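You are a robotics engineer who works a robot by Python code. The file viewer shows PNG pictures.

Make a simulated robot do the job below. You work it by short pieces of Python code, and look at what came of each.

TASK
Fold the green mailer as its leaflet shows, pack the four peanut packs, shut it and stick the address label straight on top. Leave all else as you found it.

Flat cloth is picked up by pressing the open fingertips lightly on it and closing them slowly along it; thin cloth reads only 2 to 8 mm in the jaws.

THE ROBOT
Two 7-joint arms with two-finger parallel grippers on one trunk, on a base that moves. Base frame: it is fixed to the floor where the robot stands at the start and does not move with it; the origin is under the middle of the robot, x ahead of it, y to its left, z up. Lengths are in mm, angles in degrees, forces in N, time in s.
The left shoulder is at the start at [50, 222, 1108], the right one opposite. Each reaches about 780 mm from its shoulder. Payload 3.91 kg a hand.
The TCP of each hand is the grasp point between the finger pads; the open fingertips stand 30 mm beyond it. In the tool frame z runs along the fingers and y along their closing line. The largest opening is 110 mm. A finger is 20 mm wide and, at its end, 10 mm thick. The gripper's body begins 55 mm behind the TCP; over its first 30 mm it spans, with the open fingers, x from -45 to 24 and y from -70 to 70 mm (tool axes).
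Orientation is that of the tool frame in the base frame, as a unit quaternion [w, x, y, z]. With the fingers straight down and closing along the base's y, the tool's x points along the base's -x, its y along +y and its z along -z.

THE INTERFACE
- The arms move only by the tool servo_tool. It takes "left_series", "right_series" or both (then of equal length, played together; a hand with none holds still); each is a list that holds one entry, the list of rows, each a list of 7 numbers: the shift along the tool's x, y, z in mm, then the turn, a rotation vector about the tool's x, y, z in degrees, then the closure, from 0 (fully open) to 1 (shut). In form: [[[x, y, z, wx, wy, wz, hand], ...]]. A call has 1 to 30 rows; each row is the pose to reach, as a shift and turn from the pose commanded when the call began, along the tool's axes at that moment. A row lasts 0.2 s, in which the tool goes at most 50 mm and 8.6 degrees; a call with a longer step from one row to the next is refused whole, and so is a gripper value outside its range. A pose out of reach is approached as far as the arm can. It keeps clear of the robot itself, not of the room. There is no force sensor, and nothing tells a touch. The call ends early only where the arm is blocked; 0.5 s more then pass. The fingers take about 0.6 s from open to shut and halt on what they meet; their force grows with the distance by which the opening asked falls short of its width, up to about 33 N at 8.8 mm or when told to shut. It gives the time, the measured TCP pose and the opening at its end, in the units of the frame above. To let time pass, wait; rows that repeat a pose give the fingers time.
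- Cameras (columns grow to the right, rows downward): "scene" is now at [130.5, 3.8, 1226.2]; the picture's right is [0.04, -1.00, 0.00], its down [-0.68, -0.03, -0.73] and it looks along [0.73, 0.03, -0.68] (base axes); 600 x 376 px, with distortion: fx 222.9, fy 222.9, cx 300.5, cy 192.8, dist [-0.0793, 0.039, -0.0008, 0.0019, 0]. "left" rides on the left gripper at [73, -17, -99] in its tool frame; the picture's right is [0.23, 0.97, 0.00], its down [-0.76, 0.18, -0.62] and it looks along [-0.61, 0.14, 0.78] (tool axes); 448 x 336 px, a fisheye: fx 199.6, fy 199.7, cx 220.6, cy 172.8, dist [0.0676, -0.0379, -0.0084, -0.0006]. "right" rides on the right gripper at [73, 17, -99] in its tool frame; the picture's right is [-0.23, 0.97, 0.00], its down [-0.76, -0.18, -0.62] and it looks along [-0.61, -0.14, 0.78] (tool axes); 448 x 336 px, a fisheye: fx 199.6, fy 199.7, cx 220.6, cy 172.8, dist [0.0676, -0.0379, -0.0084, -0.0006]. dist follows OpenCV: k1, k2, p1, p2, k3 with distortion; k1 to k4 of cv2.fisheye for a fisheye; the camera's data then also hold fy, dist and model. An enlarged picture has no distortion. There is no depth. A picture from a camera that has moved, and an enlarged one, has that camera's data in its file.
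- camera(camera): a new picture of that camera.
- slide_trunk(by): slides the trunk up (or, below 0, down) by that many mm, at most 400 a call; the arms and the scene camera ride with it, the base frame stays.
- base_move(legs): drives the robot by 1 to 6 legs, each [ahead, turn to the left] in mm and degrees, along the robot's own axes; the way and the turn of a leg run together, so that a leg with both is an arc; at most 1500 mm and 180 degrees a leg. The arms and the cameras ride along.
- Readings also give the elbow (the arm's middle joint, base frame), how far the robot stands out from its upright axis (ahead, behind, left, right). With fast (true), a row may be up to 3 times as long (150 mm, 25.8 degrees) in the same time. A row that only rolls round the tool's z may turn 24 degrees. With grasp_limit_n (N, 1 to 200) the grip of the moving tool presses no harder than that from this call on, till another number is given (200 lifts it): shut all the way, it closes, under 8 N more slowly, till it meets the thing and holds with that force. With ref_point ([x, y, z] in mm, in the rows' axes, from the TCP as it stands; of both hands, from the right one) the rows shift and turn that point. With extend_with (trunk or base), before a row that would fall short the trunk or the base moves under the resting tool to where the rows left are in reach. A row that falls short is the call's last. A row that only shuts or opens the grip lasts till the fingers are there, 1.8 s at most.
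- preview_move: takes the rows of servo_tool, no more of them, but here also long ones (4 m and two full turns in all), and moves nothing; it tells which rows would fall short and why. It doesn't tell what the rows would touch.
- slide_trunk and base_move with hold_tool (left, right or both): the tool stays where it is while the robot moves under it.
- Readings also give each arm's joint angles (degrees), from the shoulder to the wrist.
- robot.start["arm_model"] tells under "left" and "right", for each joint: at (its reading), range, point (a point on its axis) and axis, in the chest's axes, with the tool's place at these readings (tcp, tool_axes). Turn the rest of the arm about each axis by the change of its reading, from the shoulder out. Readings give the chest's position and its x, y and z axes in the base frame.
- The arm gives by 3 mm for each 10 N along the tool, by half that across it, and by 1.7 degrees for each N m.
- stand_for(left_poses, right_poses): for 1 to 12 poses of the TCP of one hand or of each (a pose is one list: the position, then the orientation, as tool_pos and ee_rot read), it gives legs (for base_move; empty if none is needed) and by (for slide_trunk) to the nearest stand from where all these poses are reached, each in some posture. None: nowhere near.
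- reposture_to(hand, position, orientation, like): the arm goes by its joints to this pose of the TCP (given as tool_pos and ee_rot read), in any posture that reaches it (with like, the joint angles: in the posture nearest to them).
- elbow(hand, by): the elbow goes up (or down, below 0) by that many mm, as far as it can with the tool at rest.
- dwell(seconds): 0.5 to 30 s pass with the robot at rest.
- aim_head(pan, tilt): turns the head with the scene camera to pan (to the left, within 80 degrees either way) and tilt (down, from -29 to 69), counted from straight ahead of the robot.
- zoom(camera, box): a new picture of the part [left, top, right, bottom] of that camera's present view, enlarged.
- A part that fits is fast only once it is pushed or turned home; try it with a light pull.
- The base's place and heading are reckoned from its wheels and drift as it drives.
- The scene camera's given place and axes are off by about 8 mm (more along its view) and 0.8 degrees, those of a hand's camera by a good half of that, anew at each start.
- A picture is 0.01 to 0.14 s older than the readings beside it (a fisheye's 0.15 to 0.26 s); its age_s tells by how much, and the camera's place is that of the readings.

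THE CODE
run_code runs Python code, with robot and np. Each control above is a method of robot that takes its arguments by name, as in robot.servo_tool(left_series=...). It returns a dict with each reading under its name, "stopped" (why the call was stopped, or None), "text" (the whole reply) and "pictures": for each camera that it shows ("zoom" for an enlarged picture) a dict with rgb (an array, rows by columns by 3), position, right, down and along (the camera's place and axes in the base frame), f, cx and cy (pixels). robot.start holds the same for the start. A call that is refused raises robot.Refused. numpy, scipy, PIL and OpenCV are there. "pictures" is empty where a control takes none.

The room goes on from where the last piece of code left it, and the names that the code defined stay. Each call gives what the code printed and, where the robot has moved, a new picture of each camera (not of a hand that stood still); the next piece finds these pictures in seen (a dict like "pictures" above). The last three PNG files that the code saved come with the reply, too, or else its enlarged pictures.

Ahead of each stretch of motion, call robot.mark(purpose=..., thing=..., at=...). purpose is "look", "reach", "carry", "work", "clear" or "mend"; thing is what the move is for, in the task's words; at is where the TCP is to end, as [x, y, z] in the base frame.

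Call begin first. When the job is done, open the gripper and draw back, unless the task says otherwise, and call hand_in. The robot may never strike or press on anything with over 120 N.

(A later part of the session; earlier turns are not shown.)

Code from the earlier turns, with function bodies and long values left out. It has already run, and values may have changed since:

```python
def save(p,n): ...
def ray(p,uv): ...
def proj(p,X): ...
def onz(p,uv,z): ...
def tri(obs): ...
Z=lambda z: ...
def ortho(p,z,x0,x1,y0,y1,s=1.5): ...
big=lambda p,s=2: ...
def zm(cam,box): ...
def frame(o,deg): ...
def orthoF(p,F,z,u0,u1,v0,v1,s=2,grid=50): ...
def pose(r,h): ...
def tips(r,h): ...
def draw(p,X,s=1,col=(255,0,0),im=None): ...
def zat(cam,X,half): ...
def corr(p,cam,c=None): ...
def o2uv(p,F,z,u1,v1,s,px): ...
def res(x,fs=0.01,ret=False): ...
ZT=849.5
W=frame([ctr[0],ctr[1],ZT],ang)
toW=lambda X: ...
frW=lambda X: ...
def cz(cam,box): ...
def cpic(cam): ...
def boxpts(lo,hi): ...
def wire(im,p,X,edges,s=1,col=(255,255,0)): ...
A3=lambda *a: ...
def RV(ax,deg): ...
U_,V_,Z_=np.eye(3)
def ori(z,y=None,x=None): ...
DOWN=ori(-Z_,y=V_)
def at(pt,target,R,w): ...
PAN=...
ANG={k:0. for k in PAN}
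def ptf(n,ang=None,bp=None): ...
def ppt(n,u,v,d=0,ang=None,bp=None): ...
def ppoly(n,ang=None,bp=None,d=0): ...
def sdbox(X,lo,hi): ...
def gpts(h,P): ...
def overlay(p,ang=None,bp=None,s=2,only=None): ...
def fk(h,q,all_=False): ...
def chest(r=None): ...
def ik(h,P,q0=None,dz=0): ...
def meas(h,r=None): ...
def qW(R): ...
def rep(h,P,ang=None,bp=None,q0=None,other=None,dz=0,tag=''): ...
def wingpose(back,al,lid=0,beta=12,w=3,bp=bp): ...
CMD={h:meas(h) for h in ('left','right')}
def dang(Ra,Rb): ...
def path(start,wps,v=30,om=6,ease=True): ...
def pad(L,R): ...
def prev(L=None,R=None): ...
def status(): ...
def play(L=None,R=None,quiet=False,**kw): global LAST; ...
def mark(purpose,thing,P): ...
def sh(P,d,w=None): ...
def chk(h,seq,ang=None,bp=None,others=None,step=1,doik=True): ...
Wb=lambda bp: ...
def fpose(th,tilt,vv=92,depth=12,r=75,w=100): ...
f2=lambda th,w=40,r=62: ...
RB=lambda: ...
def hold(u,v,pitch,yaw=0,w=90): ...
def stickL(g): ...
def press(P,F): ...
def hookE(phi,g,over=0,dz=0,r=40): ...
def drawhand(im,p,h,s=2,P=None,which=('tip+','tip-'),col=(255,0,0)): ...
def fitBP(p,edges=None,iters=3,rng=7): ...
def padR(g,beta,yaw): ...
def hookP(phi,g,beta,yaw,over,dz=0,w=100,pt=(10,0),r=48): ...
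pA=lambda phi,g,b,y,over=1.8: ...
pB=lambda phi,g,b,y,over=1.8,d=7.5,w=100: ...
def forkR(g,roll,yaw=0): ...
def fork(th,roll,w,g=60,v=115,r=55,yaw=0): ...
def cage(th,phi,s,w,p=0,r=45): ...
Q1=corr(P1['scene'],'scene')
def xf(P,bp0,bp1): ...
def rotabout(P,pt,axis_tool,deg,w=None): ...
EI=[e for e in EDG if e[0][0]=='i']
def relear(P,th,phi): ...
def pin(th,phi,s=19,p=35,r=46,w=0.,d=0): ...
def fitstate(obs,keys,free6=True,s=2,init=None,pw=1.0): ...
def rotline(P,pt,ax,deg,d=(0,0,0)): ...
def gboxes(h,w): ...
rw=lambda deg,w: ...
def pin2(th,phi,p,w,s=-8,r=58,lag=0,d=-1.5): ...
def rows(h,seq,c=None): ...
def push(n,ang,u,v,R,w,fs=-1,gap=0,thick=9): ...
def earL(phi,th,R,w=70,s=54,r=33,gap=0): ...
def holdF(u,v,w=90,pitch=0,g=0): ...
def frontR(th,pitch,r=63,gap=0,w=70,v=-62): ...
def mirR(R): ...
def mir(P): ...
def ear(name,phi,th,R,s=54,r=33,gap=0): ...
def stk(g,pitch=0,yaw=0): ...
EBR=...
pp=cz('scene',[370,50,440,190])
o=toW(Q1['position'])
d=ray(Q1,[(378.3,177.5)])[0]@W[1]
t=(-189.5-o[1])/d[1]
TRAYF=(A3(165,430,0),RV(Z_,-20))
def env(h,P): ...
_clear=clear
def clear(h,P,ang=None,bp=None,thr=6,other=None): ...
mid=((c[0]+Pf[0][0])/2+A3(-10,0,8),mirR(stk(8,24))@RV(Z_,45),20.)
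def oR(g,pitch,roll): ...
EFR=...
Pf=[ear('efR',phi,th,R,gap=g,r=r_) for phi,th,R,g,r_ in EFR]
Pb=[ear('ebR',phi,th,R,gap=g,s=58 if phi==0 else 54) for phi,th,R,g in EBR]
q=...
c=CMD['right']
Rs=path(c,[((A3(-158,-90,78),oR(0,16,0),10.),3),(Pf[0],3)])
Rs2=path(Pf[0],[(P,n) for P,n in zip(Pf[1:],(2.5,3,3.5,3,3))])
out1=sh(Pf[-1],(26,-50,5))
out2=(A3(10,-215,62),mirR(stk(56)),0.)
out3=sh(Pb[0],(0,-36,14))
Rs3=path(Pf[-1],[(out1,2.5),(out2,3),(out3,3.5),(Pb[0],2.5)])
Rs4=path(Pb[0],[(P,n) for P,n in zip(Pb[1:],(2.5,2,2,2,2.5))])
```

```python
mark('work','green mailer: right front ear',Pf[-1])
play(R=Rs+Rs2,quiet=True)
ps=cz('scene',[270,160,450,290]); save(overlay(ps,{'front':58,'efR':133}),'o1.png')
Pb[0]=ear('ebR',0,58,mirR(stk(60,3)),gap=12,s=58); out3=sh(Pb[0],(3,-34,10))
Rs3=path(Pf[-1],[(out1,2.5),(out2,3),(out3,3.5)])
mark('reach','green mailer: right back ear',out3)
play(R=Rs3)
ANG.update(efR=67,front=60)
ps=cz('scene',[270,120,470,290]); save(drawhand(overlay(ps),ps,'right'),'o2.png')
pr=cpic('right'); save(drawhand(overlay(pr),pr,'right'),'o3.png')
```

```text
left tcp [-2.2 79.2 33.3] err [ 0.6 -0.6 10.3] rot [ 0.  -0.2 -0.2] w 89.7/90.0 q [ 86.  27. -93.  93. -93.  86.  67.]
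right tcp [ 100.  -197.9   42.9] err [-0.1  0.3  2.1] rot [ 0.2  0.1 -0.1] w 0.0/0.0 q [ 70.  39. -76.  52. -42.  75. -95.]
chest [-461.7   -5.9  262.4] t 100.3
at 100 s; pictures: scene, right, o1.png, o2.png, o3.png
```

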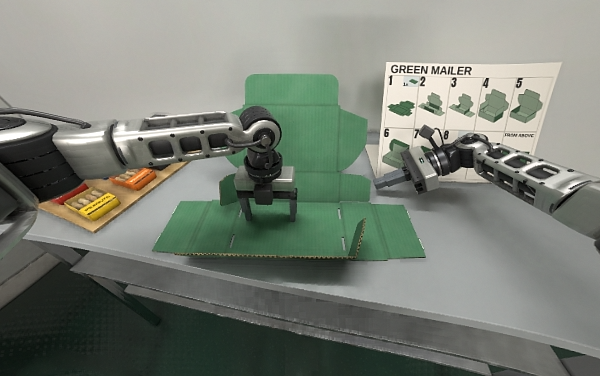

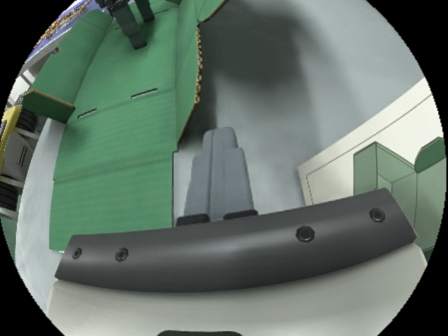

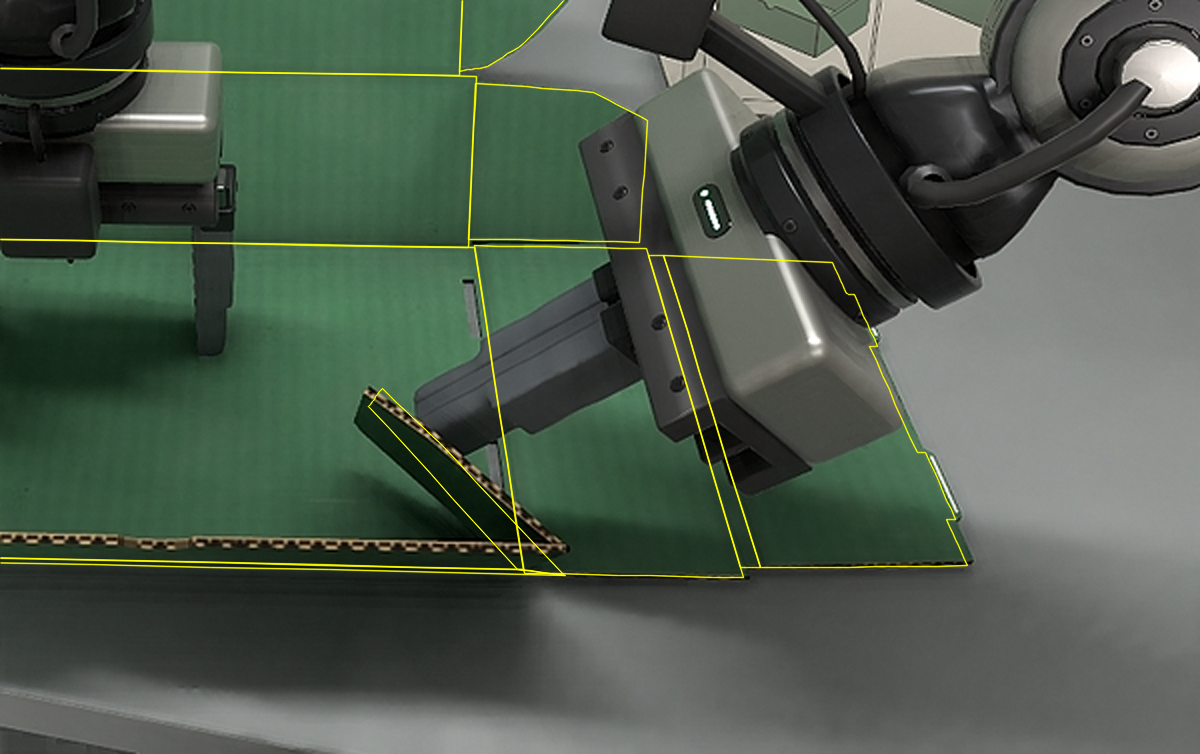

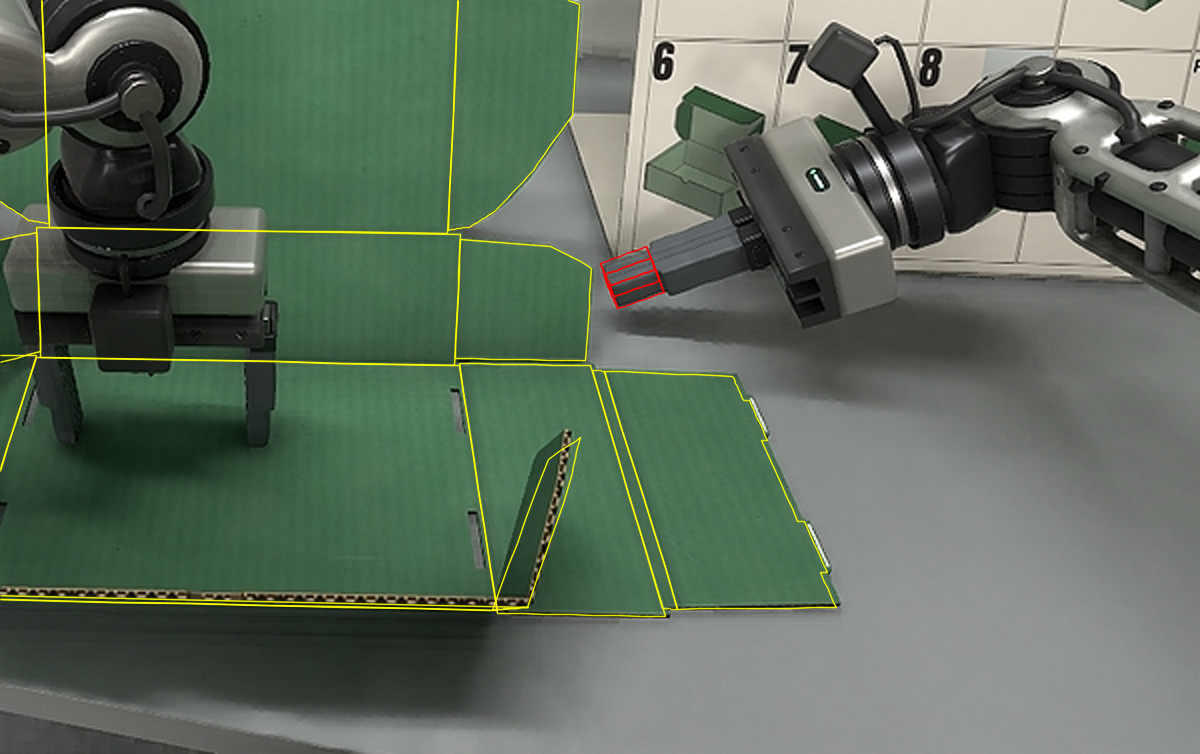

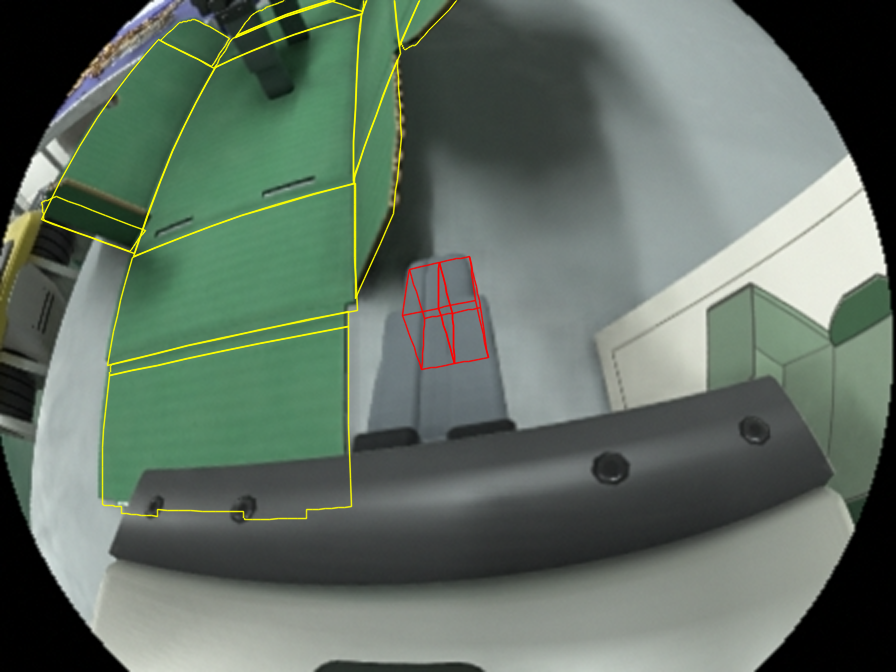

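```python
ANG.update(efR=70,front=63)
Rs4=path(CMD['right'],[(Pb[0],2.5)]+[(P,n) for P,n in zip(Pb[1:],(2.5,2,2,2,2.5))])
def hookS(sv,al,g,beta,yaw,over,dz=0,w=100,pt=(10,0),u=6,psi=0):
    P=at((pt[0],-w/2,30-pt[1]),ppt('iL',u,276.8-over,-1.5,{'oL':psi,'sL':0,'iL':al-psi}),padR(g,beta,yaw),w); P=sh(P,(0,0,dz))
    return P if sv>0 else mir(P)
out1=sh(Pb[-1],(-26,-50,6)); out2=(A3(0,-185,95),mirR(forkR(40,70)),25.)
H0=hookS(-1,0,2.5,-2,-5,-7,4)
Rs5=path(Pb[-1],[(out1,2.5),(out2,3),(sh(H0,(0,-4,22)),9),(H0,2)])
chk('right',Rs5,{'ebR':67},others=[meas('left')],step=2); prev(R=Rs4+Rs5)
mark('work','green mailer: right back ear',Pb[-1])
play(R=Rs4,quiet=True)
ps=cz('scene',[270,120,470,290]); save(overlay(ps,{'back':55,'ebR':135}),'o1.png')
mark('reach','green mailer: right side wall',H0)
play(R=Rs5)
ANG.update(ebR=68,back=58)
BP=fitBP(cz('scene',[140,125,450,305]),EI,rng=8)
ps=cz('scene',[270,120,470,290]); save(drawhand(overlay(ps),ps,'right'),'o2.png')
zr=cz('right',[240,70,360,190]); save(drawhand(overlay(zr),zr,'right'),'o3.png')
```

```text
0 tcp [ 34.1 -81.7  75.1] q [ 79.  41. -85.  87. -58.  57. -60.] err 0.0 {'fin+/ebR': -4.1, 'fin-/ebR': -1.2}
2 tcp [  16.5 -115.9   79.4] q [ 79.  48. -85.  92. -57.  58. -61.] err 0.0 {'tip+/ebR': -5.9, 'tip-/ebR': -2.3, 'fin+/ebR': -3.9, 'fin-/ebR': 5.5}
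4 tcp [   7.4 -152.7   87.1] q [ 81.  54. -85.  94. -56.  61. -57.] err 0.0 {}
6 tcp [   1.  -183.2   94.8] q [ 85.  57. -88.  95. -58.  66. -43.] err 0.0 {}
8 tcp [  -4.9 -189.9   94.1] q [ 88.  58. -90.  98. -62.  67. -28.] err 0.0 {}
10 tcp [ -11.  -194.7   90.7] q [ 92.  57. -94. 101. -69.  68.  -8.] err 0.0 {}
12 tcp [ -16.7 -198.4   85.2] q [ 96.  55. -98. 104. -75.  71.  13.] err 0.0 {}
14 tcp [ -21.5 -201.    78. ] q [  99.   52. -101.  105.  -79.   76.   31.] err 0.0 {}
16 tcp [ -24.9 -202.6   69.5] q [ 100.   48. -103.  104.  -81.   79.   43.] err 0.0 {}
18 tcp [ -26.5 -203.2   60.1] q [  99.   47. -105.  103.  -82.   80.   48.] err 0.0 {}
20 tcp [ -26.5 -200.6   43. ] q [  98.   46. -106.  103.  -84.   78.   49.] err 0.0 {}
21 tcp [ -26.5 -199.2   36.5] q [  97.   46. -106.  103.  -84.   78.   49.] err 0.0 {'tip-/oR': 5.5, 'tip+/iR': 5.9, 'tip+/table': 3.6}
PREVIEW every row is in reach
left tcp [-2.1 79.2 33.3] err [ 0.7 -0.6 10.3] rot [ 0.  -0.2 -0.2] w 89.7/90.0 q [ 87.  28. -93.  93. -93.  86.  67.]
right tcp [ -26.7 -198.3   36. ] err [-0.2  0.9 -0.5] rot [-0.  -0.2 -0.1] w 100.2/100.0 q [ 100.   45. -110.  103.  -83.   76.   49.]
chest [-463.    -5.5  260.4] t 108.3
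fit [-23.4  36.4   1.2] n 85 rms 0.42
at 108 s; pictures: scene, right, o1.png, o2.png, o3.png
```

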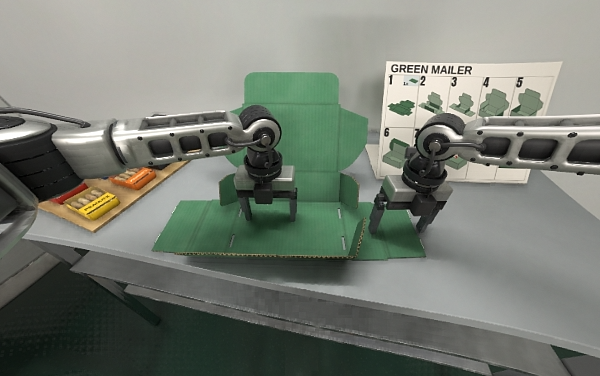

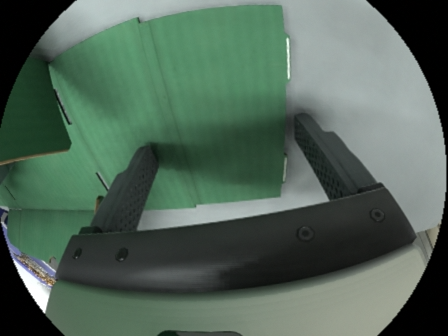

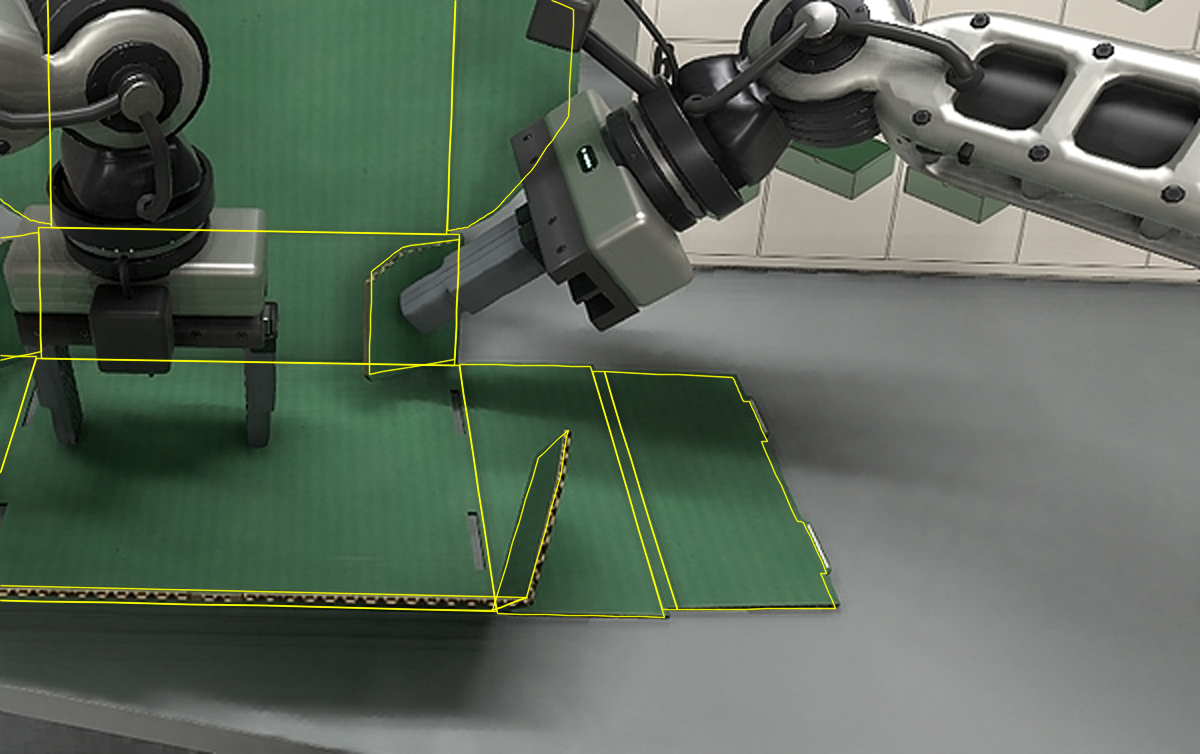

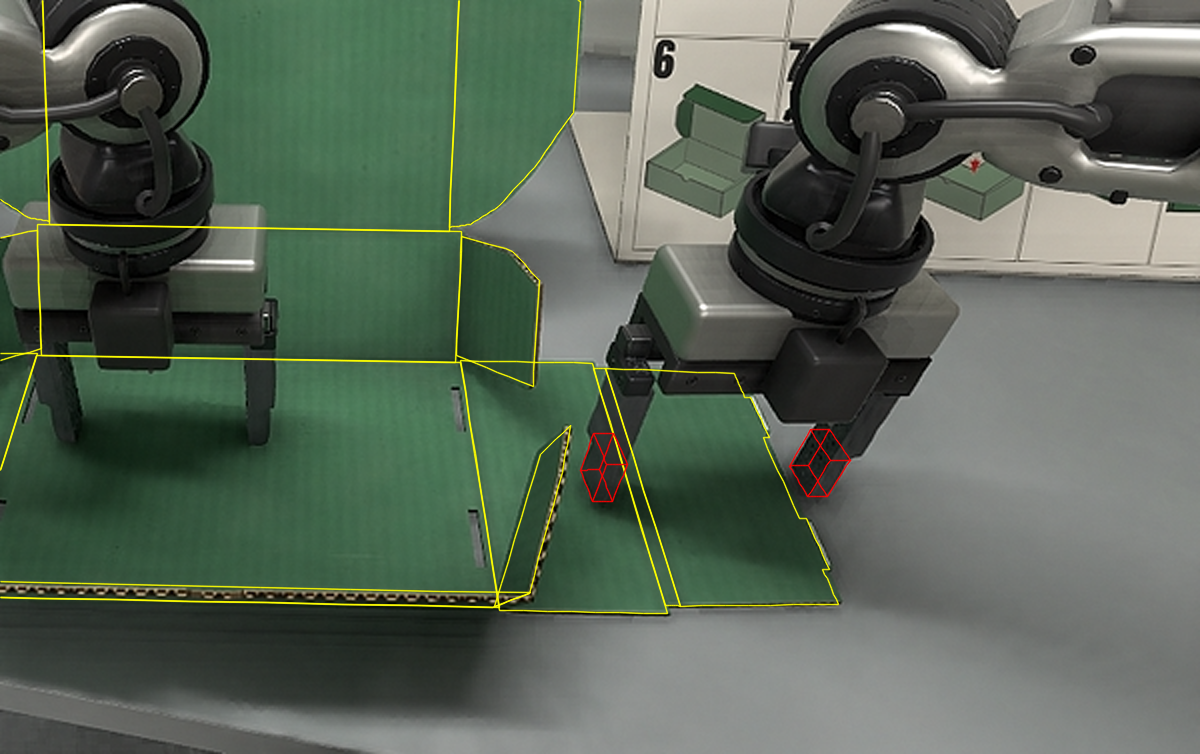

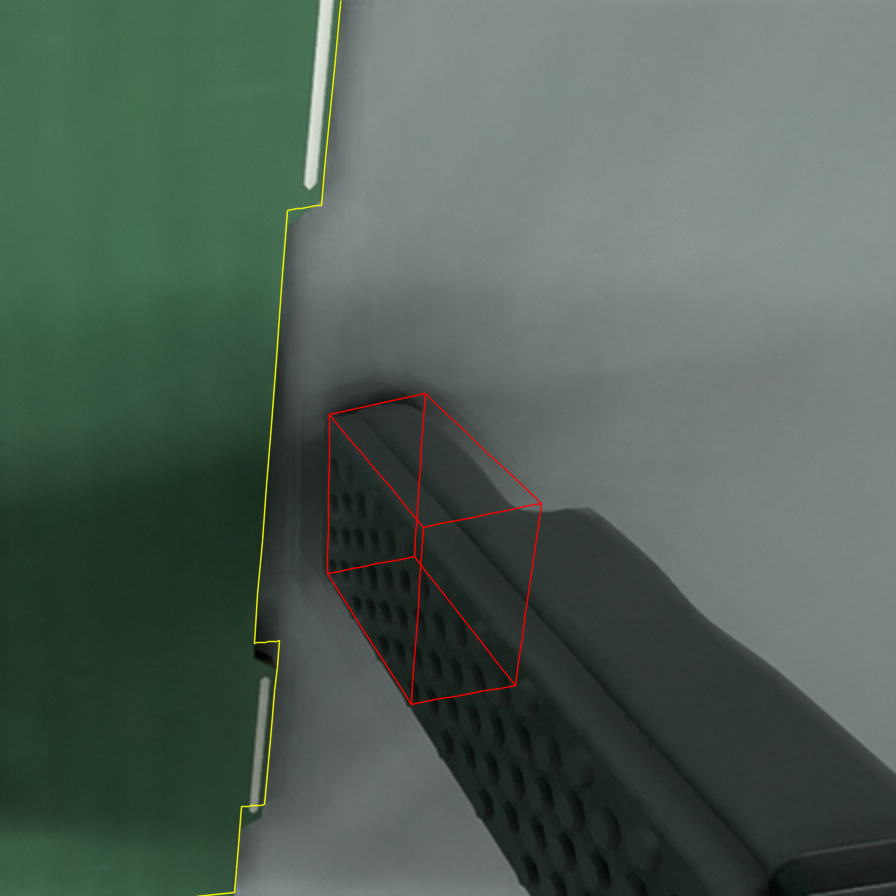

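```python
BP=A3(-23.8,36.8,1.15)
hA=lambda sv,al,g,b,y,over=2.5,dz=0: hookS(sv,al,g,b,y,over,dz)
Rs=path(CMD['right'],[(hA(-1,0,2.5,-2,-5,-3,-0.3),2),(hA(-1,0,2.5,-2,-5,2.2,-0.3),2.5)])
Rs+=path(Rs[-1],[(hA(-1,7,2.5,-2,-5,2.7),3)])
mark('work','green mailer: right side wall',Rs[-1])
play(R=Rs)
zr=cz('right',[240,70,360,190]); save(big(zr,1.5),'o3.png')
ps=cz('scene',[360,190,450,270]); save(overlay(ps,{'iR':7}),'o2.png')
```

```text
left tcp [-2.1 79.2 33.3] err [ 0.7 -0.6 10.3] rot [ 0.  -0.2 -0.2] w 89.7/90.0 q [ 86.  28. -93.  93. -94.  86.  67.]
right tcp [ -24.8 -190.9   39.3] err [ 1.5 -1.5 -1.7] rot [-0.5 -0.1 -0.4] w 101.2/100.0 q [ 100.   43. -110.  103.  -83.   75.   51.]
chest [-463.6   -6.1  265.2] t 110.1
at 110 s; pictures: scene, right, o3.png, o2.png
```

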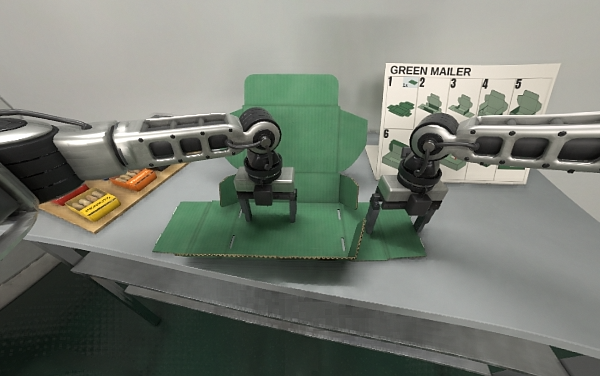

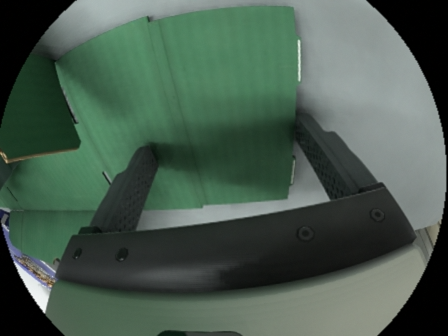

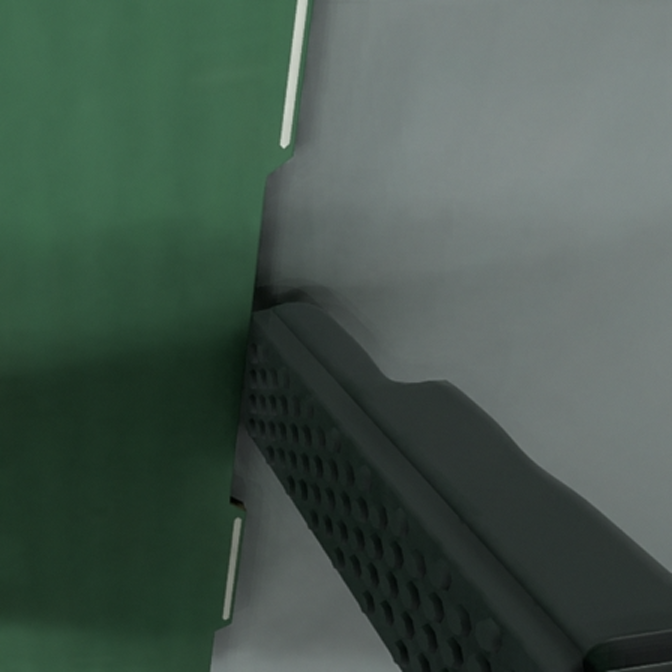

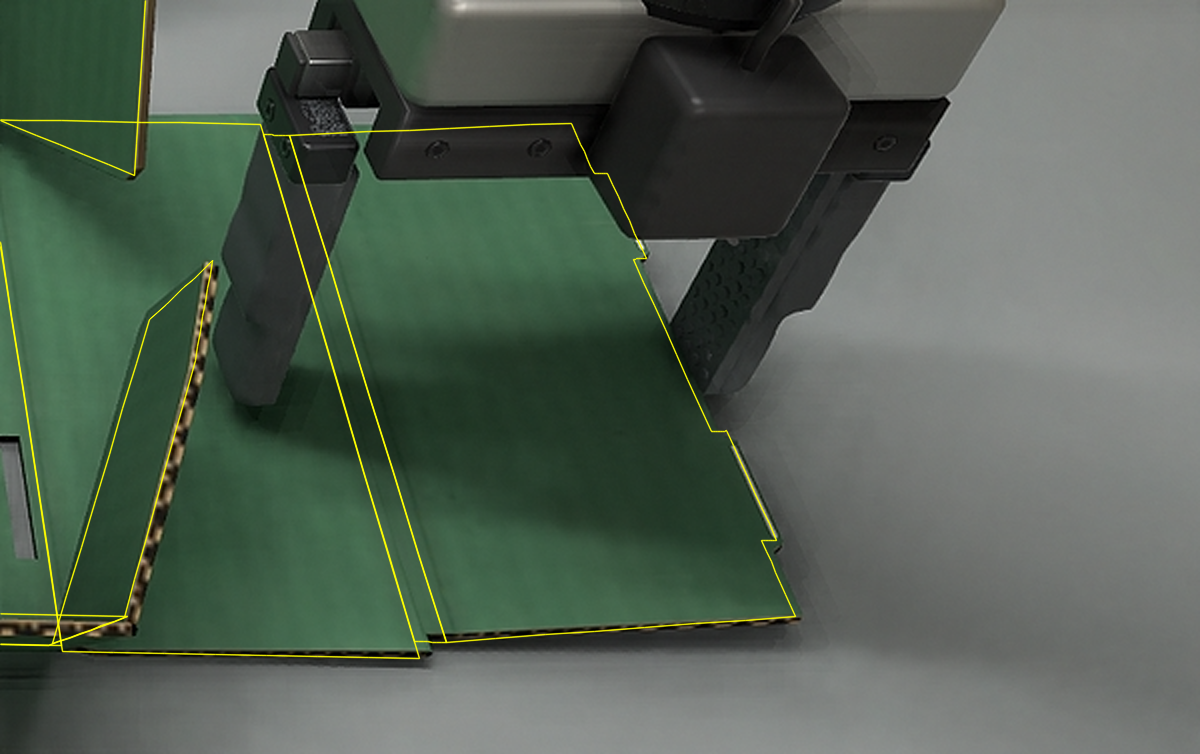

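```python
print(ANG,BP)
status()
```

```text
{'base': 0.0, 'front': 63, 'back': 58, 'lid': 0.0, 'tuck': 0.0, 'efL': 0.0, 'ebL': 67, 'oL': 0.0, 'sL': 0.0, 'iL': 0.0, 'wL': 3, 'efR': 70, 'ebR': 68, 'oR': 0.0, 'sR': 0.0, 'iR': 0.0, 'wR': 0.0} [-23.8  36.8   1.1]
left tcp [-2.1 79.2 33.3] err [ 0.7 -0.6 10.3] rot [ 0.  -0.2 -0.2] w 89.7/90.0 q [ 86.  28. -93.  93. -94.  86.  67.]
right tcp [ -24.8 -190.9   39.3] err [ 1.5 -1.5 -1.7] rot [-0.5 -0.1 -0.4] w 101.2/100.0 q [ 100.   43. -110.  103.  -83.   75.   51.]
chest [-463.6   -6.1  265.2] t 110.1
at 110 s; pictures: none, as the robot has not moved
```

```python
p=cz('scene',[140,100,480,330]); save(p['rgb'],'o1.png')
p2=cpic('right'); save(big(p2['rgb'],2) if False else p2['rgb'],'o2.png')
print(PAN)
```

```text
{'base': (None, None, None, [(-78.6, -122.3), (78.6, -122.3), (78.6, 122.3), (-78.6, 122.3)]), 'front': ('base', (-78.6, 0), array([0., 1., 0.]), [(-78.6, -119.5), (-78.6, 119.5), (-153.6, 119.5), (-153.6, -119.5)]), 'back': ('base', (78.6, 0), array([-0., -1., -0.]), [(78.6, -119.5), (78.6, 119.5), (154, 119.5), (154, -119.5)]), 'lid': ('back', (154, 0), array([-0., -1., -0.]), [(154, -112.3), (154, 112.3), (307.3, 112.3), (307.3, -112.3)]), 'tuck': ('lid', (307.3, 0), array([-0., -1., -0.]), [(307.3, -107), (307.3, 107), (360, 107), (371, 101), (374.5, 90), (374.5, -90), (371, -101), (360, -107)]), 'efL': ('front', (0, 119.5), array([1., 0., 0.]), [(-82.5, 119.5), (-82.5, 194), (-136, 194), (-148, 170), (-151, 119.5)]), 'ebL': ('back', (0, 119.5), array([1., 0., 0.]), [(82.5, 119.5), (82.5, 194), (136, 194), (148, 170), (151, 119.5)]), 'oL': ('base', (0, 122.3), array([1., 0., 0.]), [(-80, 122.3), (80, 122.3), (80, 197.7), (-80, 197.7)]), 'sL': ('oL', (0, 197.7), array([1., 0., 0.]), [(-76, 197.7), (76, 197.7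), (76, 204.5), (-76, 204.5)]), 'iL': ('sL', (0, 204.5), array([1., 0., 0.]), [(-76, 204.5), (76, 204.5), (73.5, 276.8), (55, 276.8), (55, 280), (26, 280), (26, 276.8), (-26, 276.8), (-26, 280), (-55, 280), (-55, 276.8), (-73.5, 276.8)]), 'wL': ('lid', (0, 112.3), array([1., 0., 0.]), [(156, 112.3), (158, 124), (168, 139), (190, 158), (220, 177.3), (278, 177.3), (301, 112.3)]), 'efR': ('front', (0, -119.5), array([-1., -0., -0.]), [(-82.5, -119.5), (-82.5, -194), (-136, -194), (-148, -170), (-151, -119.5)]), 'ebR': ('back', (0, -119.5), array([-1., -0., -0.]), [(82.5, -119.5), (82.5, -194), (136, -194), (148, -170), (151, -119.5)]), 'oR': ('base', (0, -122.3), array([-1., -0., -0.]), [(-80, -122.3), (80, -122.3), (80, -197.7), (-80, -197.7)]), 'sR': ('oR', (0, -197.7), array([-1., -0., -0.]), [(-76, -197.7), (76, -197.7), (76, -204.5), (-76, -204.5)]), 'iR': ('sR', (0, -204.5), array([-1., -0., -0.]), [(-76, -204.5), (76, -204.5), (73.5, -276.8), (55, -276.8), (55, -280), (26, -280), (26, -276.8), (-26, -276.8), (-26, -280), (-55, -280), (-55, -276.8), (-73.5, -276.8)]), 'wR': ('lid', (0, -112.3), array([-1., -0., -0.]), [(156, -112.3), (158, -124), (168, -139), (190, -158), (220, -177.3), (278, -177.3), (301, -112.3)])}
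at 110 s; pictures: o1.png, o2.png
```

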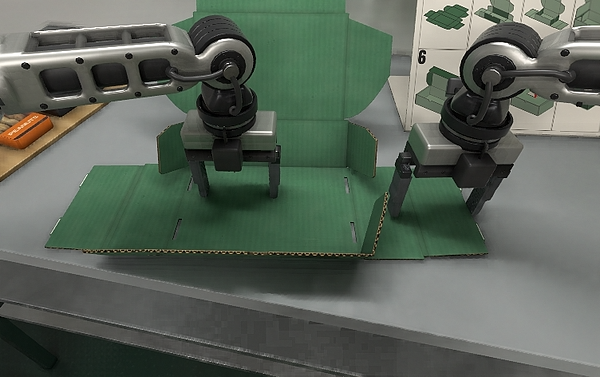

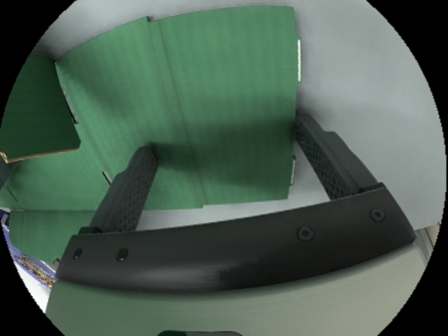

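```python
def hB(sv,al,g,b,y,dep=7.5,w=100,over=2.5,psi=0): return hookS(sv,al,g,b,y,over,0,w,(-10,dep),-16,psi)
def crank(sv,psi,beta,g,d=40,w=70,u=-4,pitch=0,yaw=0,gap=0):
    P=push('iL',{'oL':psi,'sL':beta/2,'iL':beta/2},u,204.5+d,padR(g,pitch,yaw),w,-1,gap)
    return P if sv>0 else mir(P)
def sideang(sv,psi,beta):
    s='L' if sv>0 else 'R'
    return {'o'+s:psi,'s'+s:beta/2,'i'+s:beta/2}
def hookseq(sv):
    return [(hA(sv,9,2,8,-6),2),(hA(sv,10,1.5,25,-6),3),(hA(sv,10,1.5,25,0),1.5),(hB(sv,10.5,4,25,7),1.5),(hB(sv,15,14,22,7),2),(hB(sv,22,26,18,5),2)]
S1=path(CMD['right'],hookseq(-1))
chk('right',S1,{'iR':8},others=[CMD['left']],step=2)
print()
P7=hB(-1,27,40,12,3,13,92)
wp=[(P7,2.5),(crank(-1,11,13,55,52,80,-6,5),2.5),(crank(-1,15,17,57,42,72),2),(crank(-1,35,22,55),3),(crank(-1,55,32,52),3),(crank(-1,75,40,48),3),(crank(-1,92,45,45),3)]
angs=[(8,9),(11,13),(15,17),(35,22),(55,32),(75,40),(92,45)]
q=None
for (P,n),a in zip(wp,angs):
    q=rep('right',P,sideang(-1,*a),None,q,CMD['left'],tag=str(a))
```

```text
0 tcp [ -29.1 -189.6   41. ] q [ 101.   45. -110.  107.  -87.   73.   53.] err 0.0 {'tip+/iR': -3.5}
2 tcp [ -35.9 -190.2   39.7] q [ 101.   51. -111.  118. -103.   67.   63.] err 0.0 {'tip+/iR': -3.0}
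4 tcp [ -40.6 -190.5   36.3] q [  98.   55. -112.  126. -119.   64.   72.] err 0.0 {'tip-/oR': 3.3, 'tip+/iR': -3.4, 'tip+/table': 3.5}
6 tcp [ -33.8 -187.9   36.9] q [  98.   52. -111.  125. -120.   67.   81.] err 0.0 {'tip-/oR': 4.5, 'tip+/iR': -4.0, 'tip+/table': 3.3}
8 tcp [ -32.1 -190.2   46.1] q [  98.   55. -109.  124. -117.   64.   81.] err 0.0 {'tip+/iR': -3.8}
10 tcp [ -34.7 -195.7   62.7] q [  97.   64. -106.  122. -100.   53.   62.] err 0.0 {'tip+/iR': 0.6}
11 tcp [ -35.5 -198.    69.4] q [  96.   66. -104.  120.  -92.   50.   53.] err 0.0 {'tip+/iR': 2.9}

(8, 9) tcp [ -32.7 -206.6   75.6] q [  91.   69. -101.  111.  -64.   48.   26.] err 0.0 {'tip+/iR': -5.1}
(11, 13) tcp [ -29.4 -215.4   86.4] q [ 83.  68. -94.  99. -39.  57.   5.] err 0.0 {'tip+/iR': -3.8, 'fin+/iR': 3.8}
(15, 17) tcp [ -22.9 -206.5   91.2] q [ 83.  65. -94.  95. -36.  60.   8.] err 0.0 {'tip+/iR': -0.4, 'fin+/iR': -0.5}
(35, 22) tcp [ -23.4 -180.5  129.7] q [ 89.  63. -94.  99. -40.  60.  18.] err 0.0 {'tip+/iR': 0.4}
(55, 32) tcp [ -24.3 -136.9  159. ] q [ 95.  58. -94. 102. -44.  57.  29.] err 0.0 {'tip+/iR': 1.1}
(75, 40) tcp [-25.3 -86.  168. ] q [ 99.  50. -97. 104. -49.  54.  40.] err 0.0 {'tip+/iR': 0.4}
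(92, 45) tcp [-26.2 -45.3 160.7] q [101.  43. -99. 103. -53.  50.  47.] err 0.0 {'tip+/iR': -0.0, 'hand': 26.7}
at 110 s; pictures: none, as the robot has not moved
```

```python
S1=path(CMD['right'],hookseq(-1))
mark('work','right side wall of the mailer',S1[-1])
play(R=S1)
p=cz('scene',[280,130,460,300]); save(p['rgb'],'o1.png')
```

```text
left tcp [-2.1 79.4 33.3] err [ 0.7 -0.4 10.3] rot [ 0.  -0.2 -0.2] w 89.7/90.0 q [ 86.  28. -93.  93. -94.  86.  67.]
right tcp [ -33.8 -202.3   68.7] err [ 1.7 -4.2 -0.7] rot [-0.5 -0.2 -0.4] w 100.8/100.0 q [  99.   66. -107.  120.  -92.   50.   53.]
chest [-463.6   -6.   265.7] t 113.0
at 113 s; pictures: scene, right, o1.png
```

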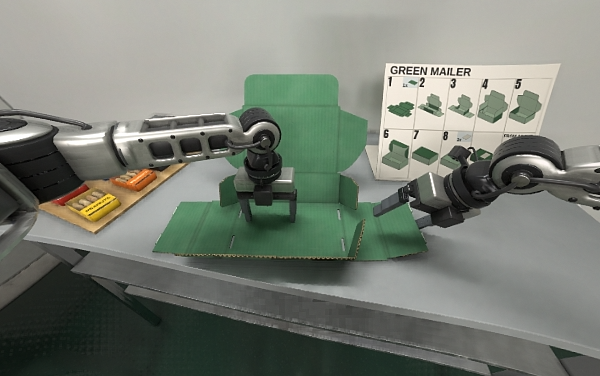

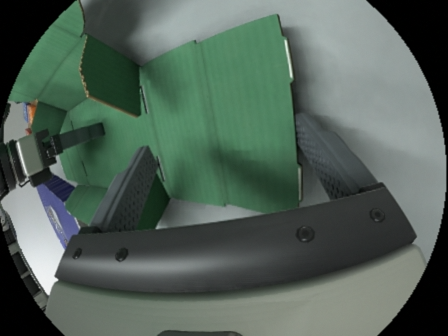

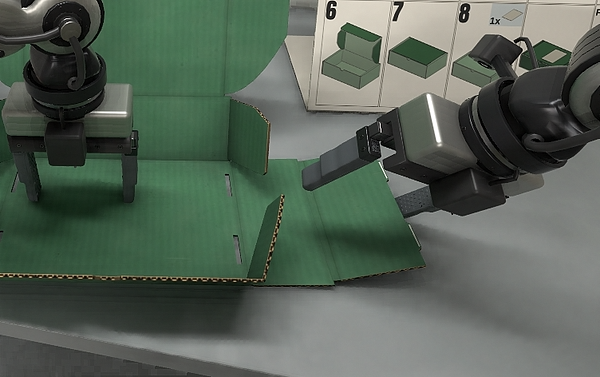

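```python
p=cz('scene',[330,180,450,280]); 
a={'oR':3,'sR':7,'iR':7}
im=overlay(p,a,None,2,['oR','iR','base','efR','ebR']); drawhand(im,p,'right'); save(im,'o1.png')
p2=cpic('right'); im=overlay(p2,a,None,2,['oR','iR','base','efR','ebR']); drawhand(im,p2,'right'); save(im,'o2.png')
```

```text
at 113 s; pictures: o1.png, o2.png
```

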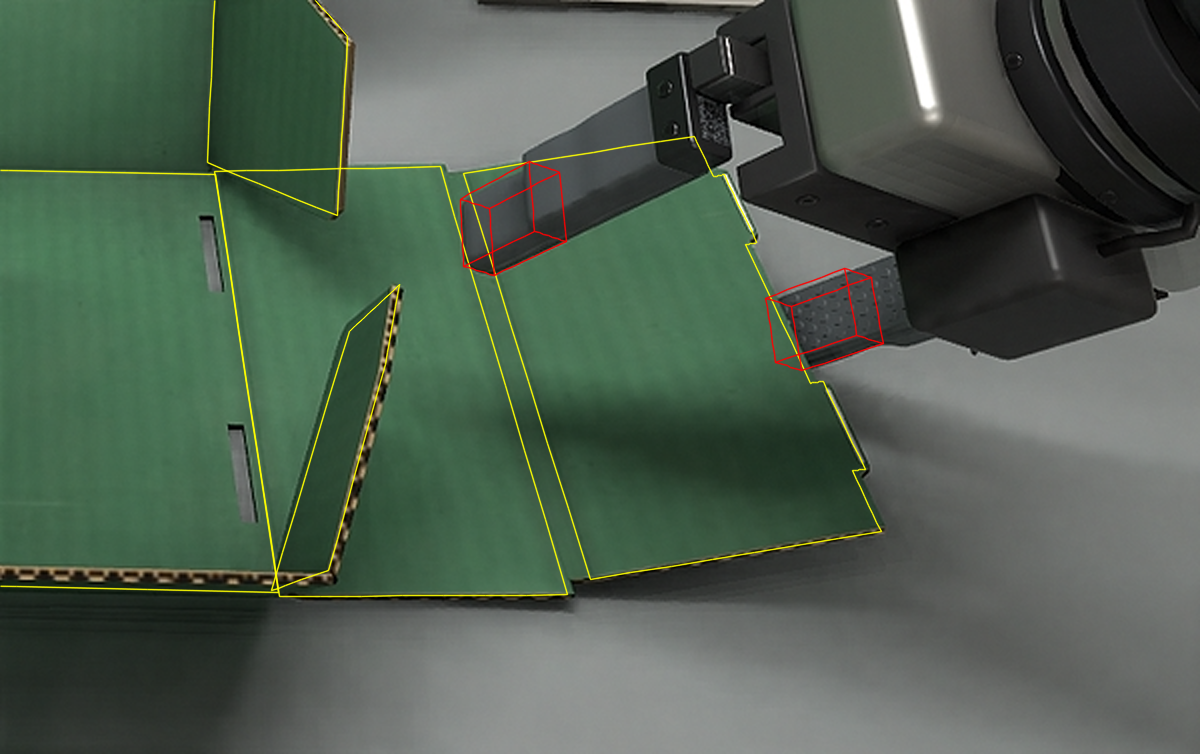

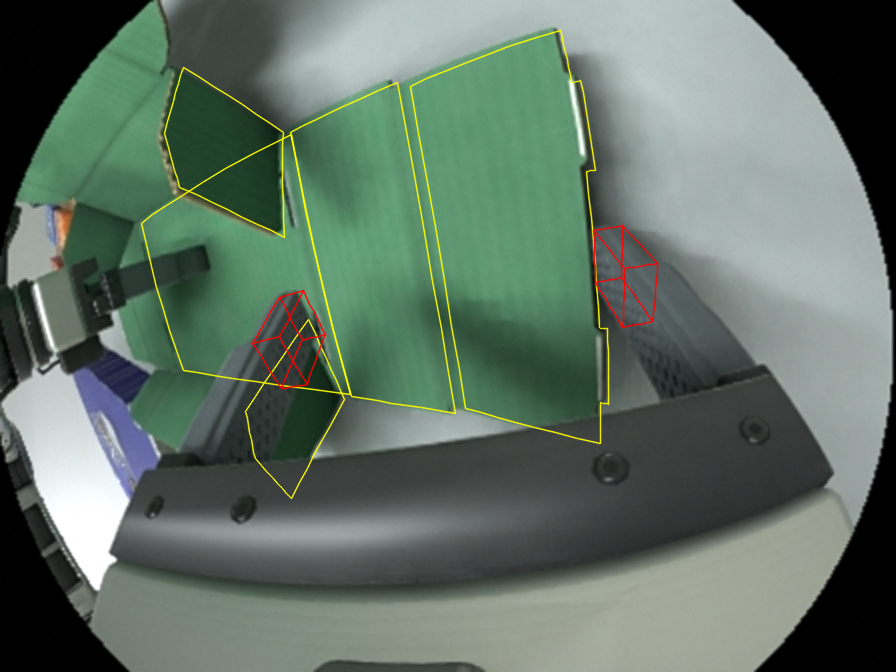

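```python
wp=[(hB(-1,22,41,12,3,13,92,psi=5),2.5),(crank(-1,9,17,55,52,80,-6,5),2.5),(crank(-1,15,19,57,42,72),2),(crank(-1,35,22,55),2.5),(crank(-1,55,32,52),2.5)]
S2=path(CMD['right'],wp)
mark('work','right side wall of the mailer',S2[-1])
play(R=S2)
p=cz('scene',[250,100,450,280]); 
a=sideang(-1,55,32)
im=overlay(p,a,None,2,['oR','iR','base','efR','ebR']); drawhand(im,p,'right'); save(im,'o1.png')
```

```text
left tcp [-2.1 79.4 33.3] err [ 0.7 -0.4 10.3] rot [ 0.  -0.2 -0.2] w 89.6/90.0 q [ 86.  28. -93.  93. -93.  86.  67.]
right tcp [ -23.9 -136.4  158.6] err [ 0.4  0.4 -0.4] rot [-0.4  0.1 -0. ] w 69.9/70.0 q [ 98.  58. -98. 103. -42.  56.  29.]
chest [-462.1   -6.4  262.9] t 115.7
at 116 s; pictures: scene, right, o1.png
```

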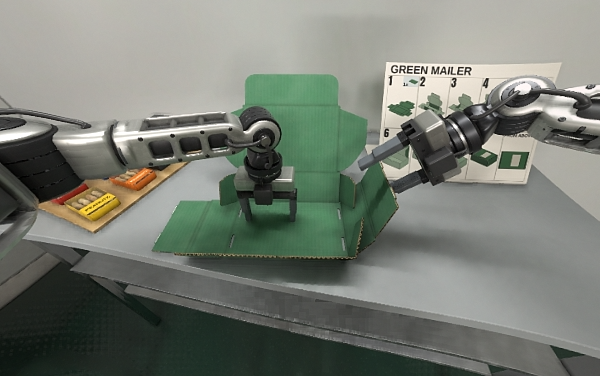

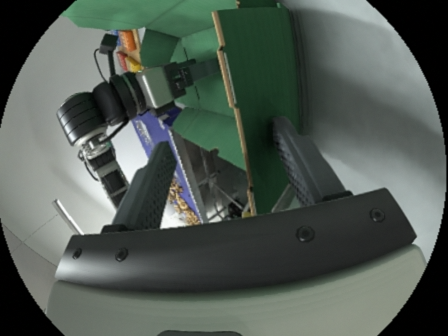

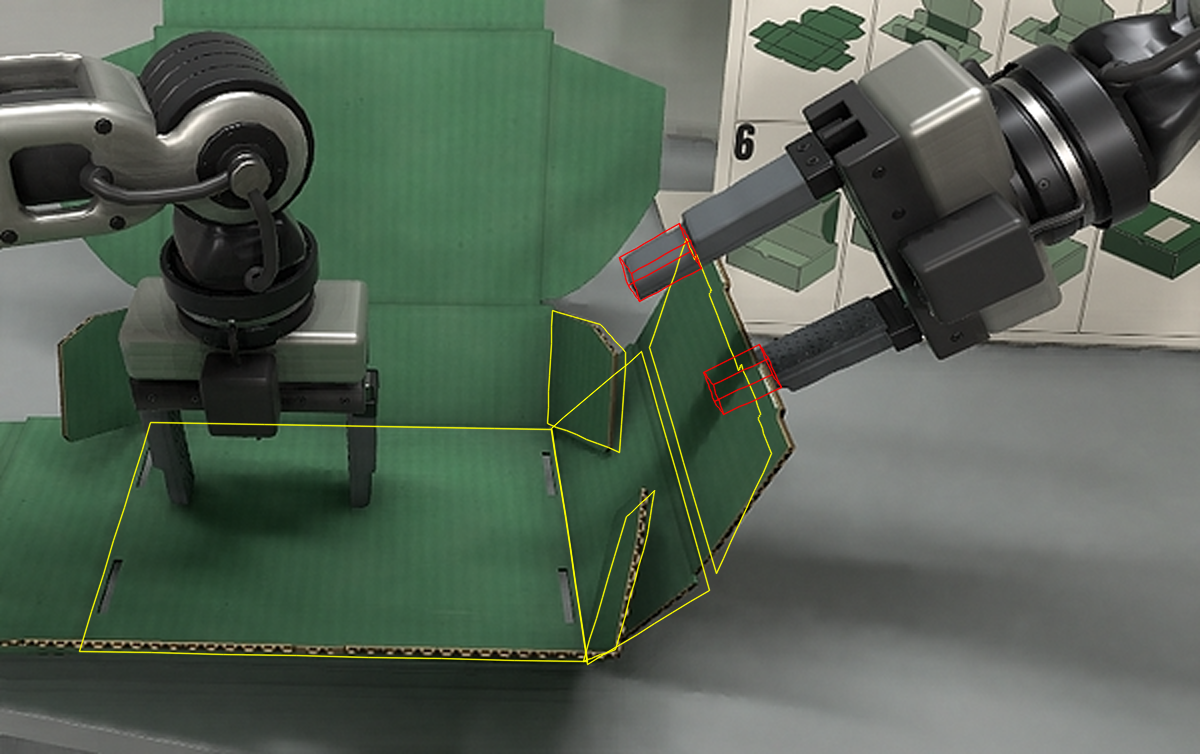

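```python
p=cz('scene',[320,150,420,270]); save(big(p,2),'o1.png')
for a in [sideang(-1,62,18)]:
    im=overlay(p,a,None,2,['oR','iR','base','efR','ebR']); drawhand(im,p,'right'); save(im,'o2.png')
p2=cpic('right'); im=overlay(p2,a,None,2,['oR','iR','base','efR','ebR']); drawhand(im,p2,'right'); save(im,'o3.png')
```

```text
at 116 s; pictures: o1.png, o2.png, o3.png
```

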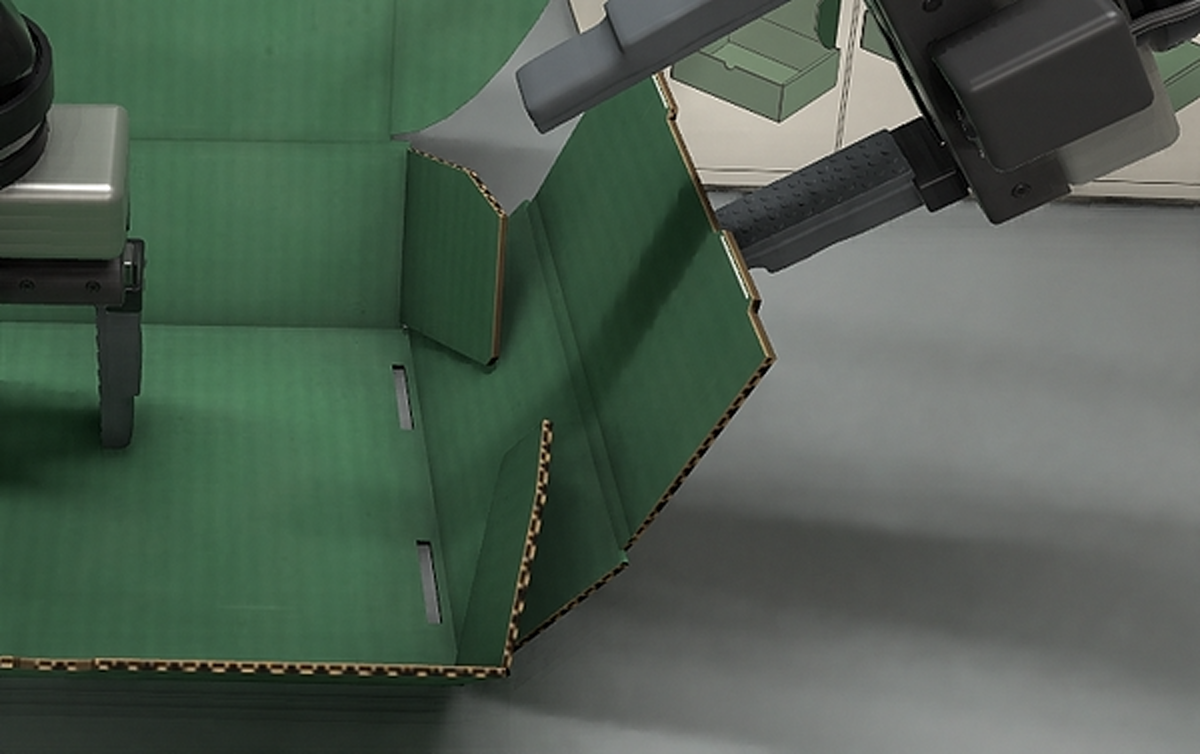

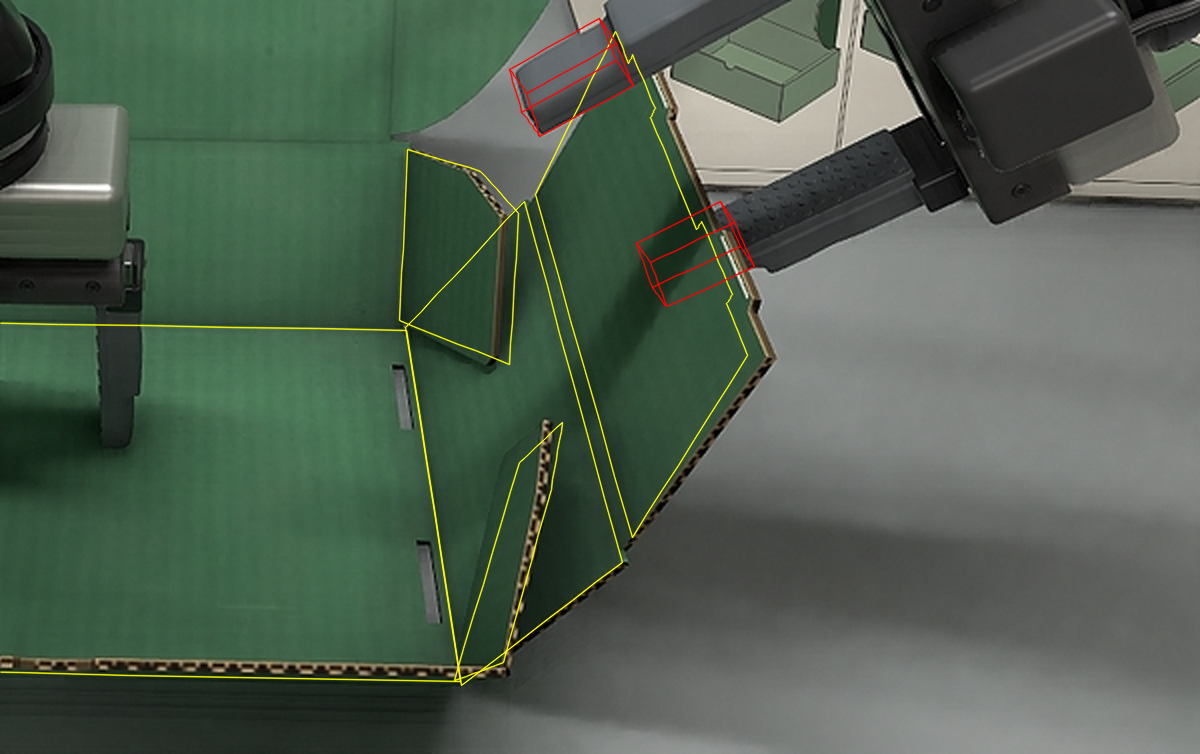

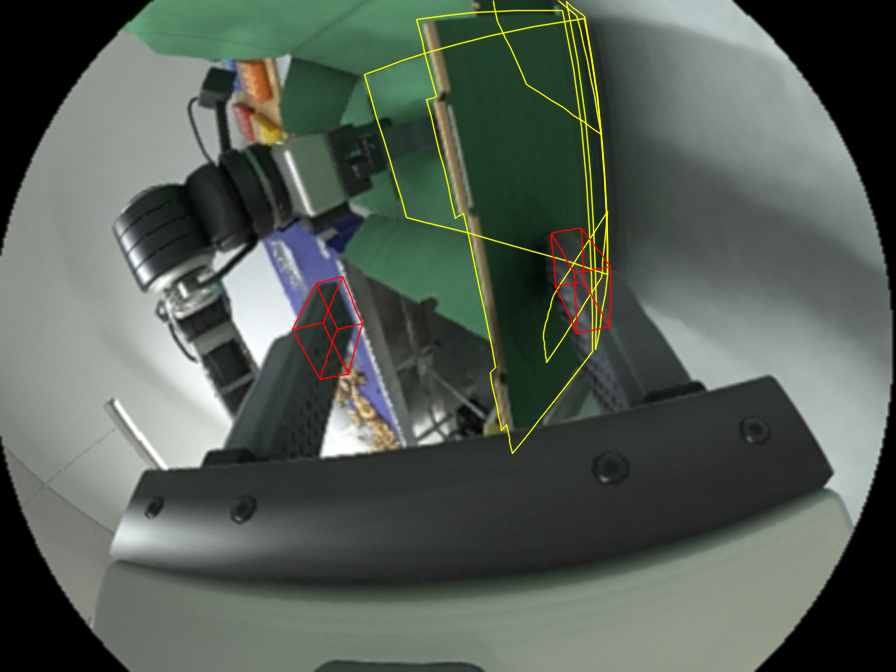

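```python
wp=[(crank(-1,78,19,50,41),2.5),(crank(-1,96,26,46,41),3.5)]
S3=path(CMD['right'],wp)
chk('right',S3,sideang(-1,96,26),others=[CMD['left']],step=10)
mark('work','right side wall of the mailer',S3[-1])
play(R=S3)
p=cz('scene',[250,100,450,280]); 
a=sideang(-1,96,26)
im=overlay(p,a,None,2,['oR','iR','base','efR','ebR']); drawhand(im,p,'right'); save(im,'o1.png')
```

```text
0 tcp [ -24.6 -124.4  165. ] q [ 99.  56. -98. 103. -43.  55.  31.] err 0.0 {}
5 tcp [-26.1 -49.9 168.2] q [ 104.   43. -101.  103.  -49.   50.   45.] err 0.0 {'tip+/iR': 0.0}
left tcp [-2.1 79.4 33.3] err [ 0.7 -0.4 10.3] rot [ 0.  -0.3 -0.2] w 89.6/90.0 q [ 87.  28. -93.  93. -93.  86.  67.]
right tcp [-27.3 -50.6 167.1] err [-1.2 -0.6 -1.1] rot [ 0.1 -0.1 -0. ] w 69.9/70.0 q [ 105.   44. -102.  104.  -49.   49.   44.]
chest [-462.7   -5.7  261.6] t 117.3
at 117 s; pictures: scene, right, o1.png
```

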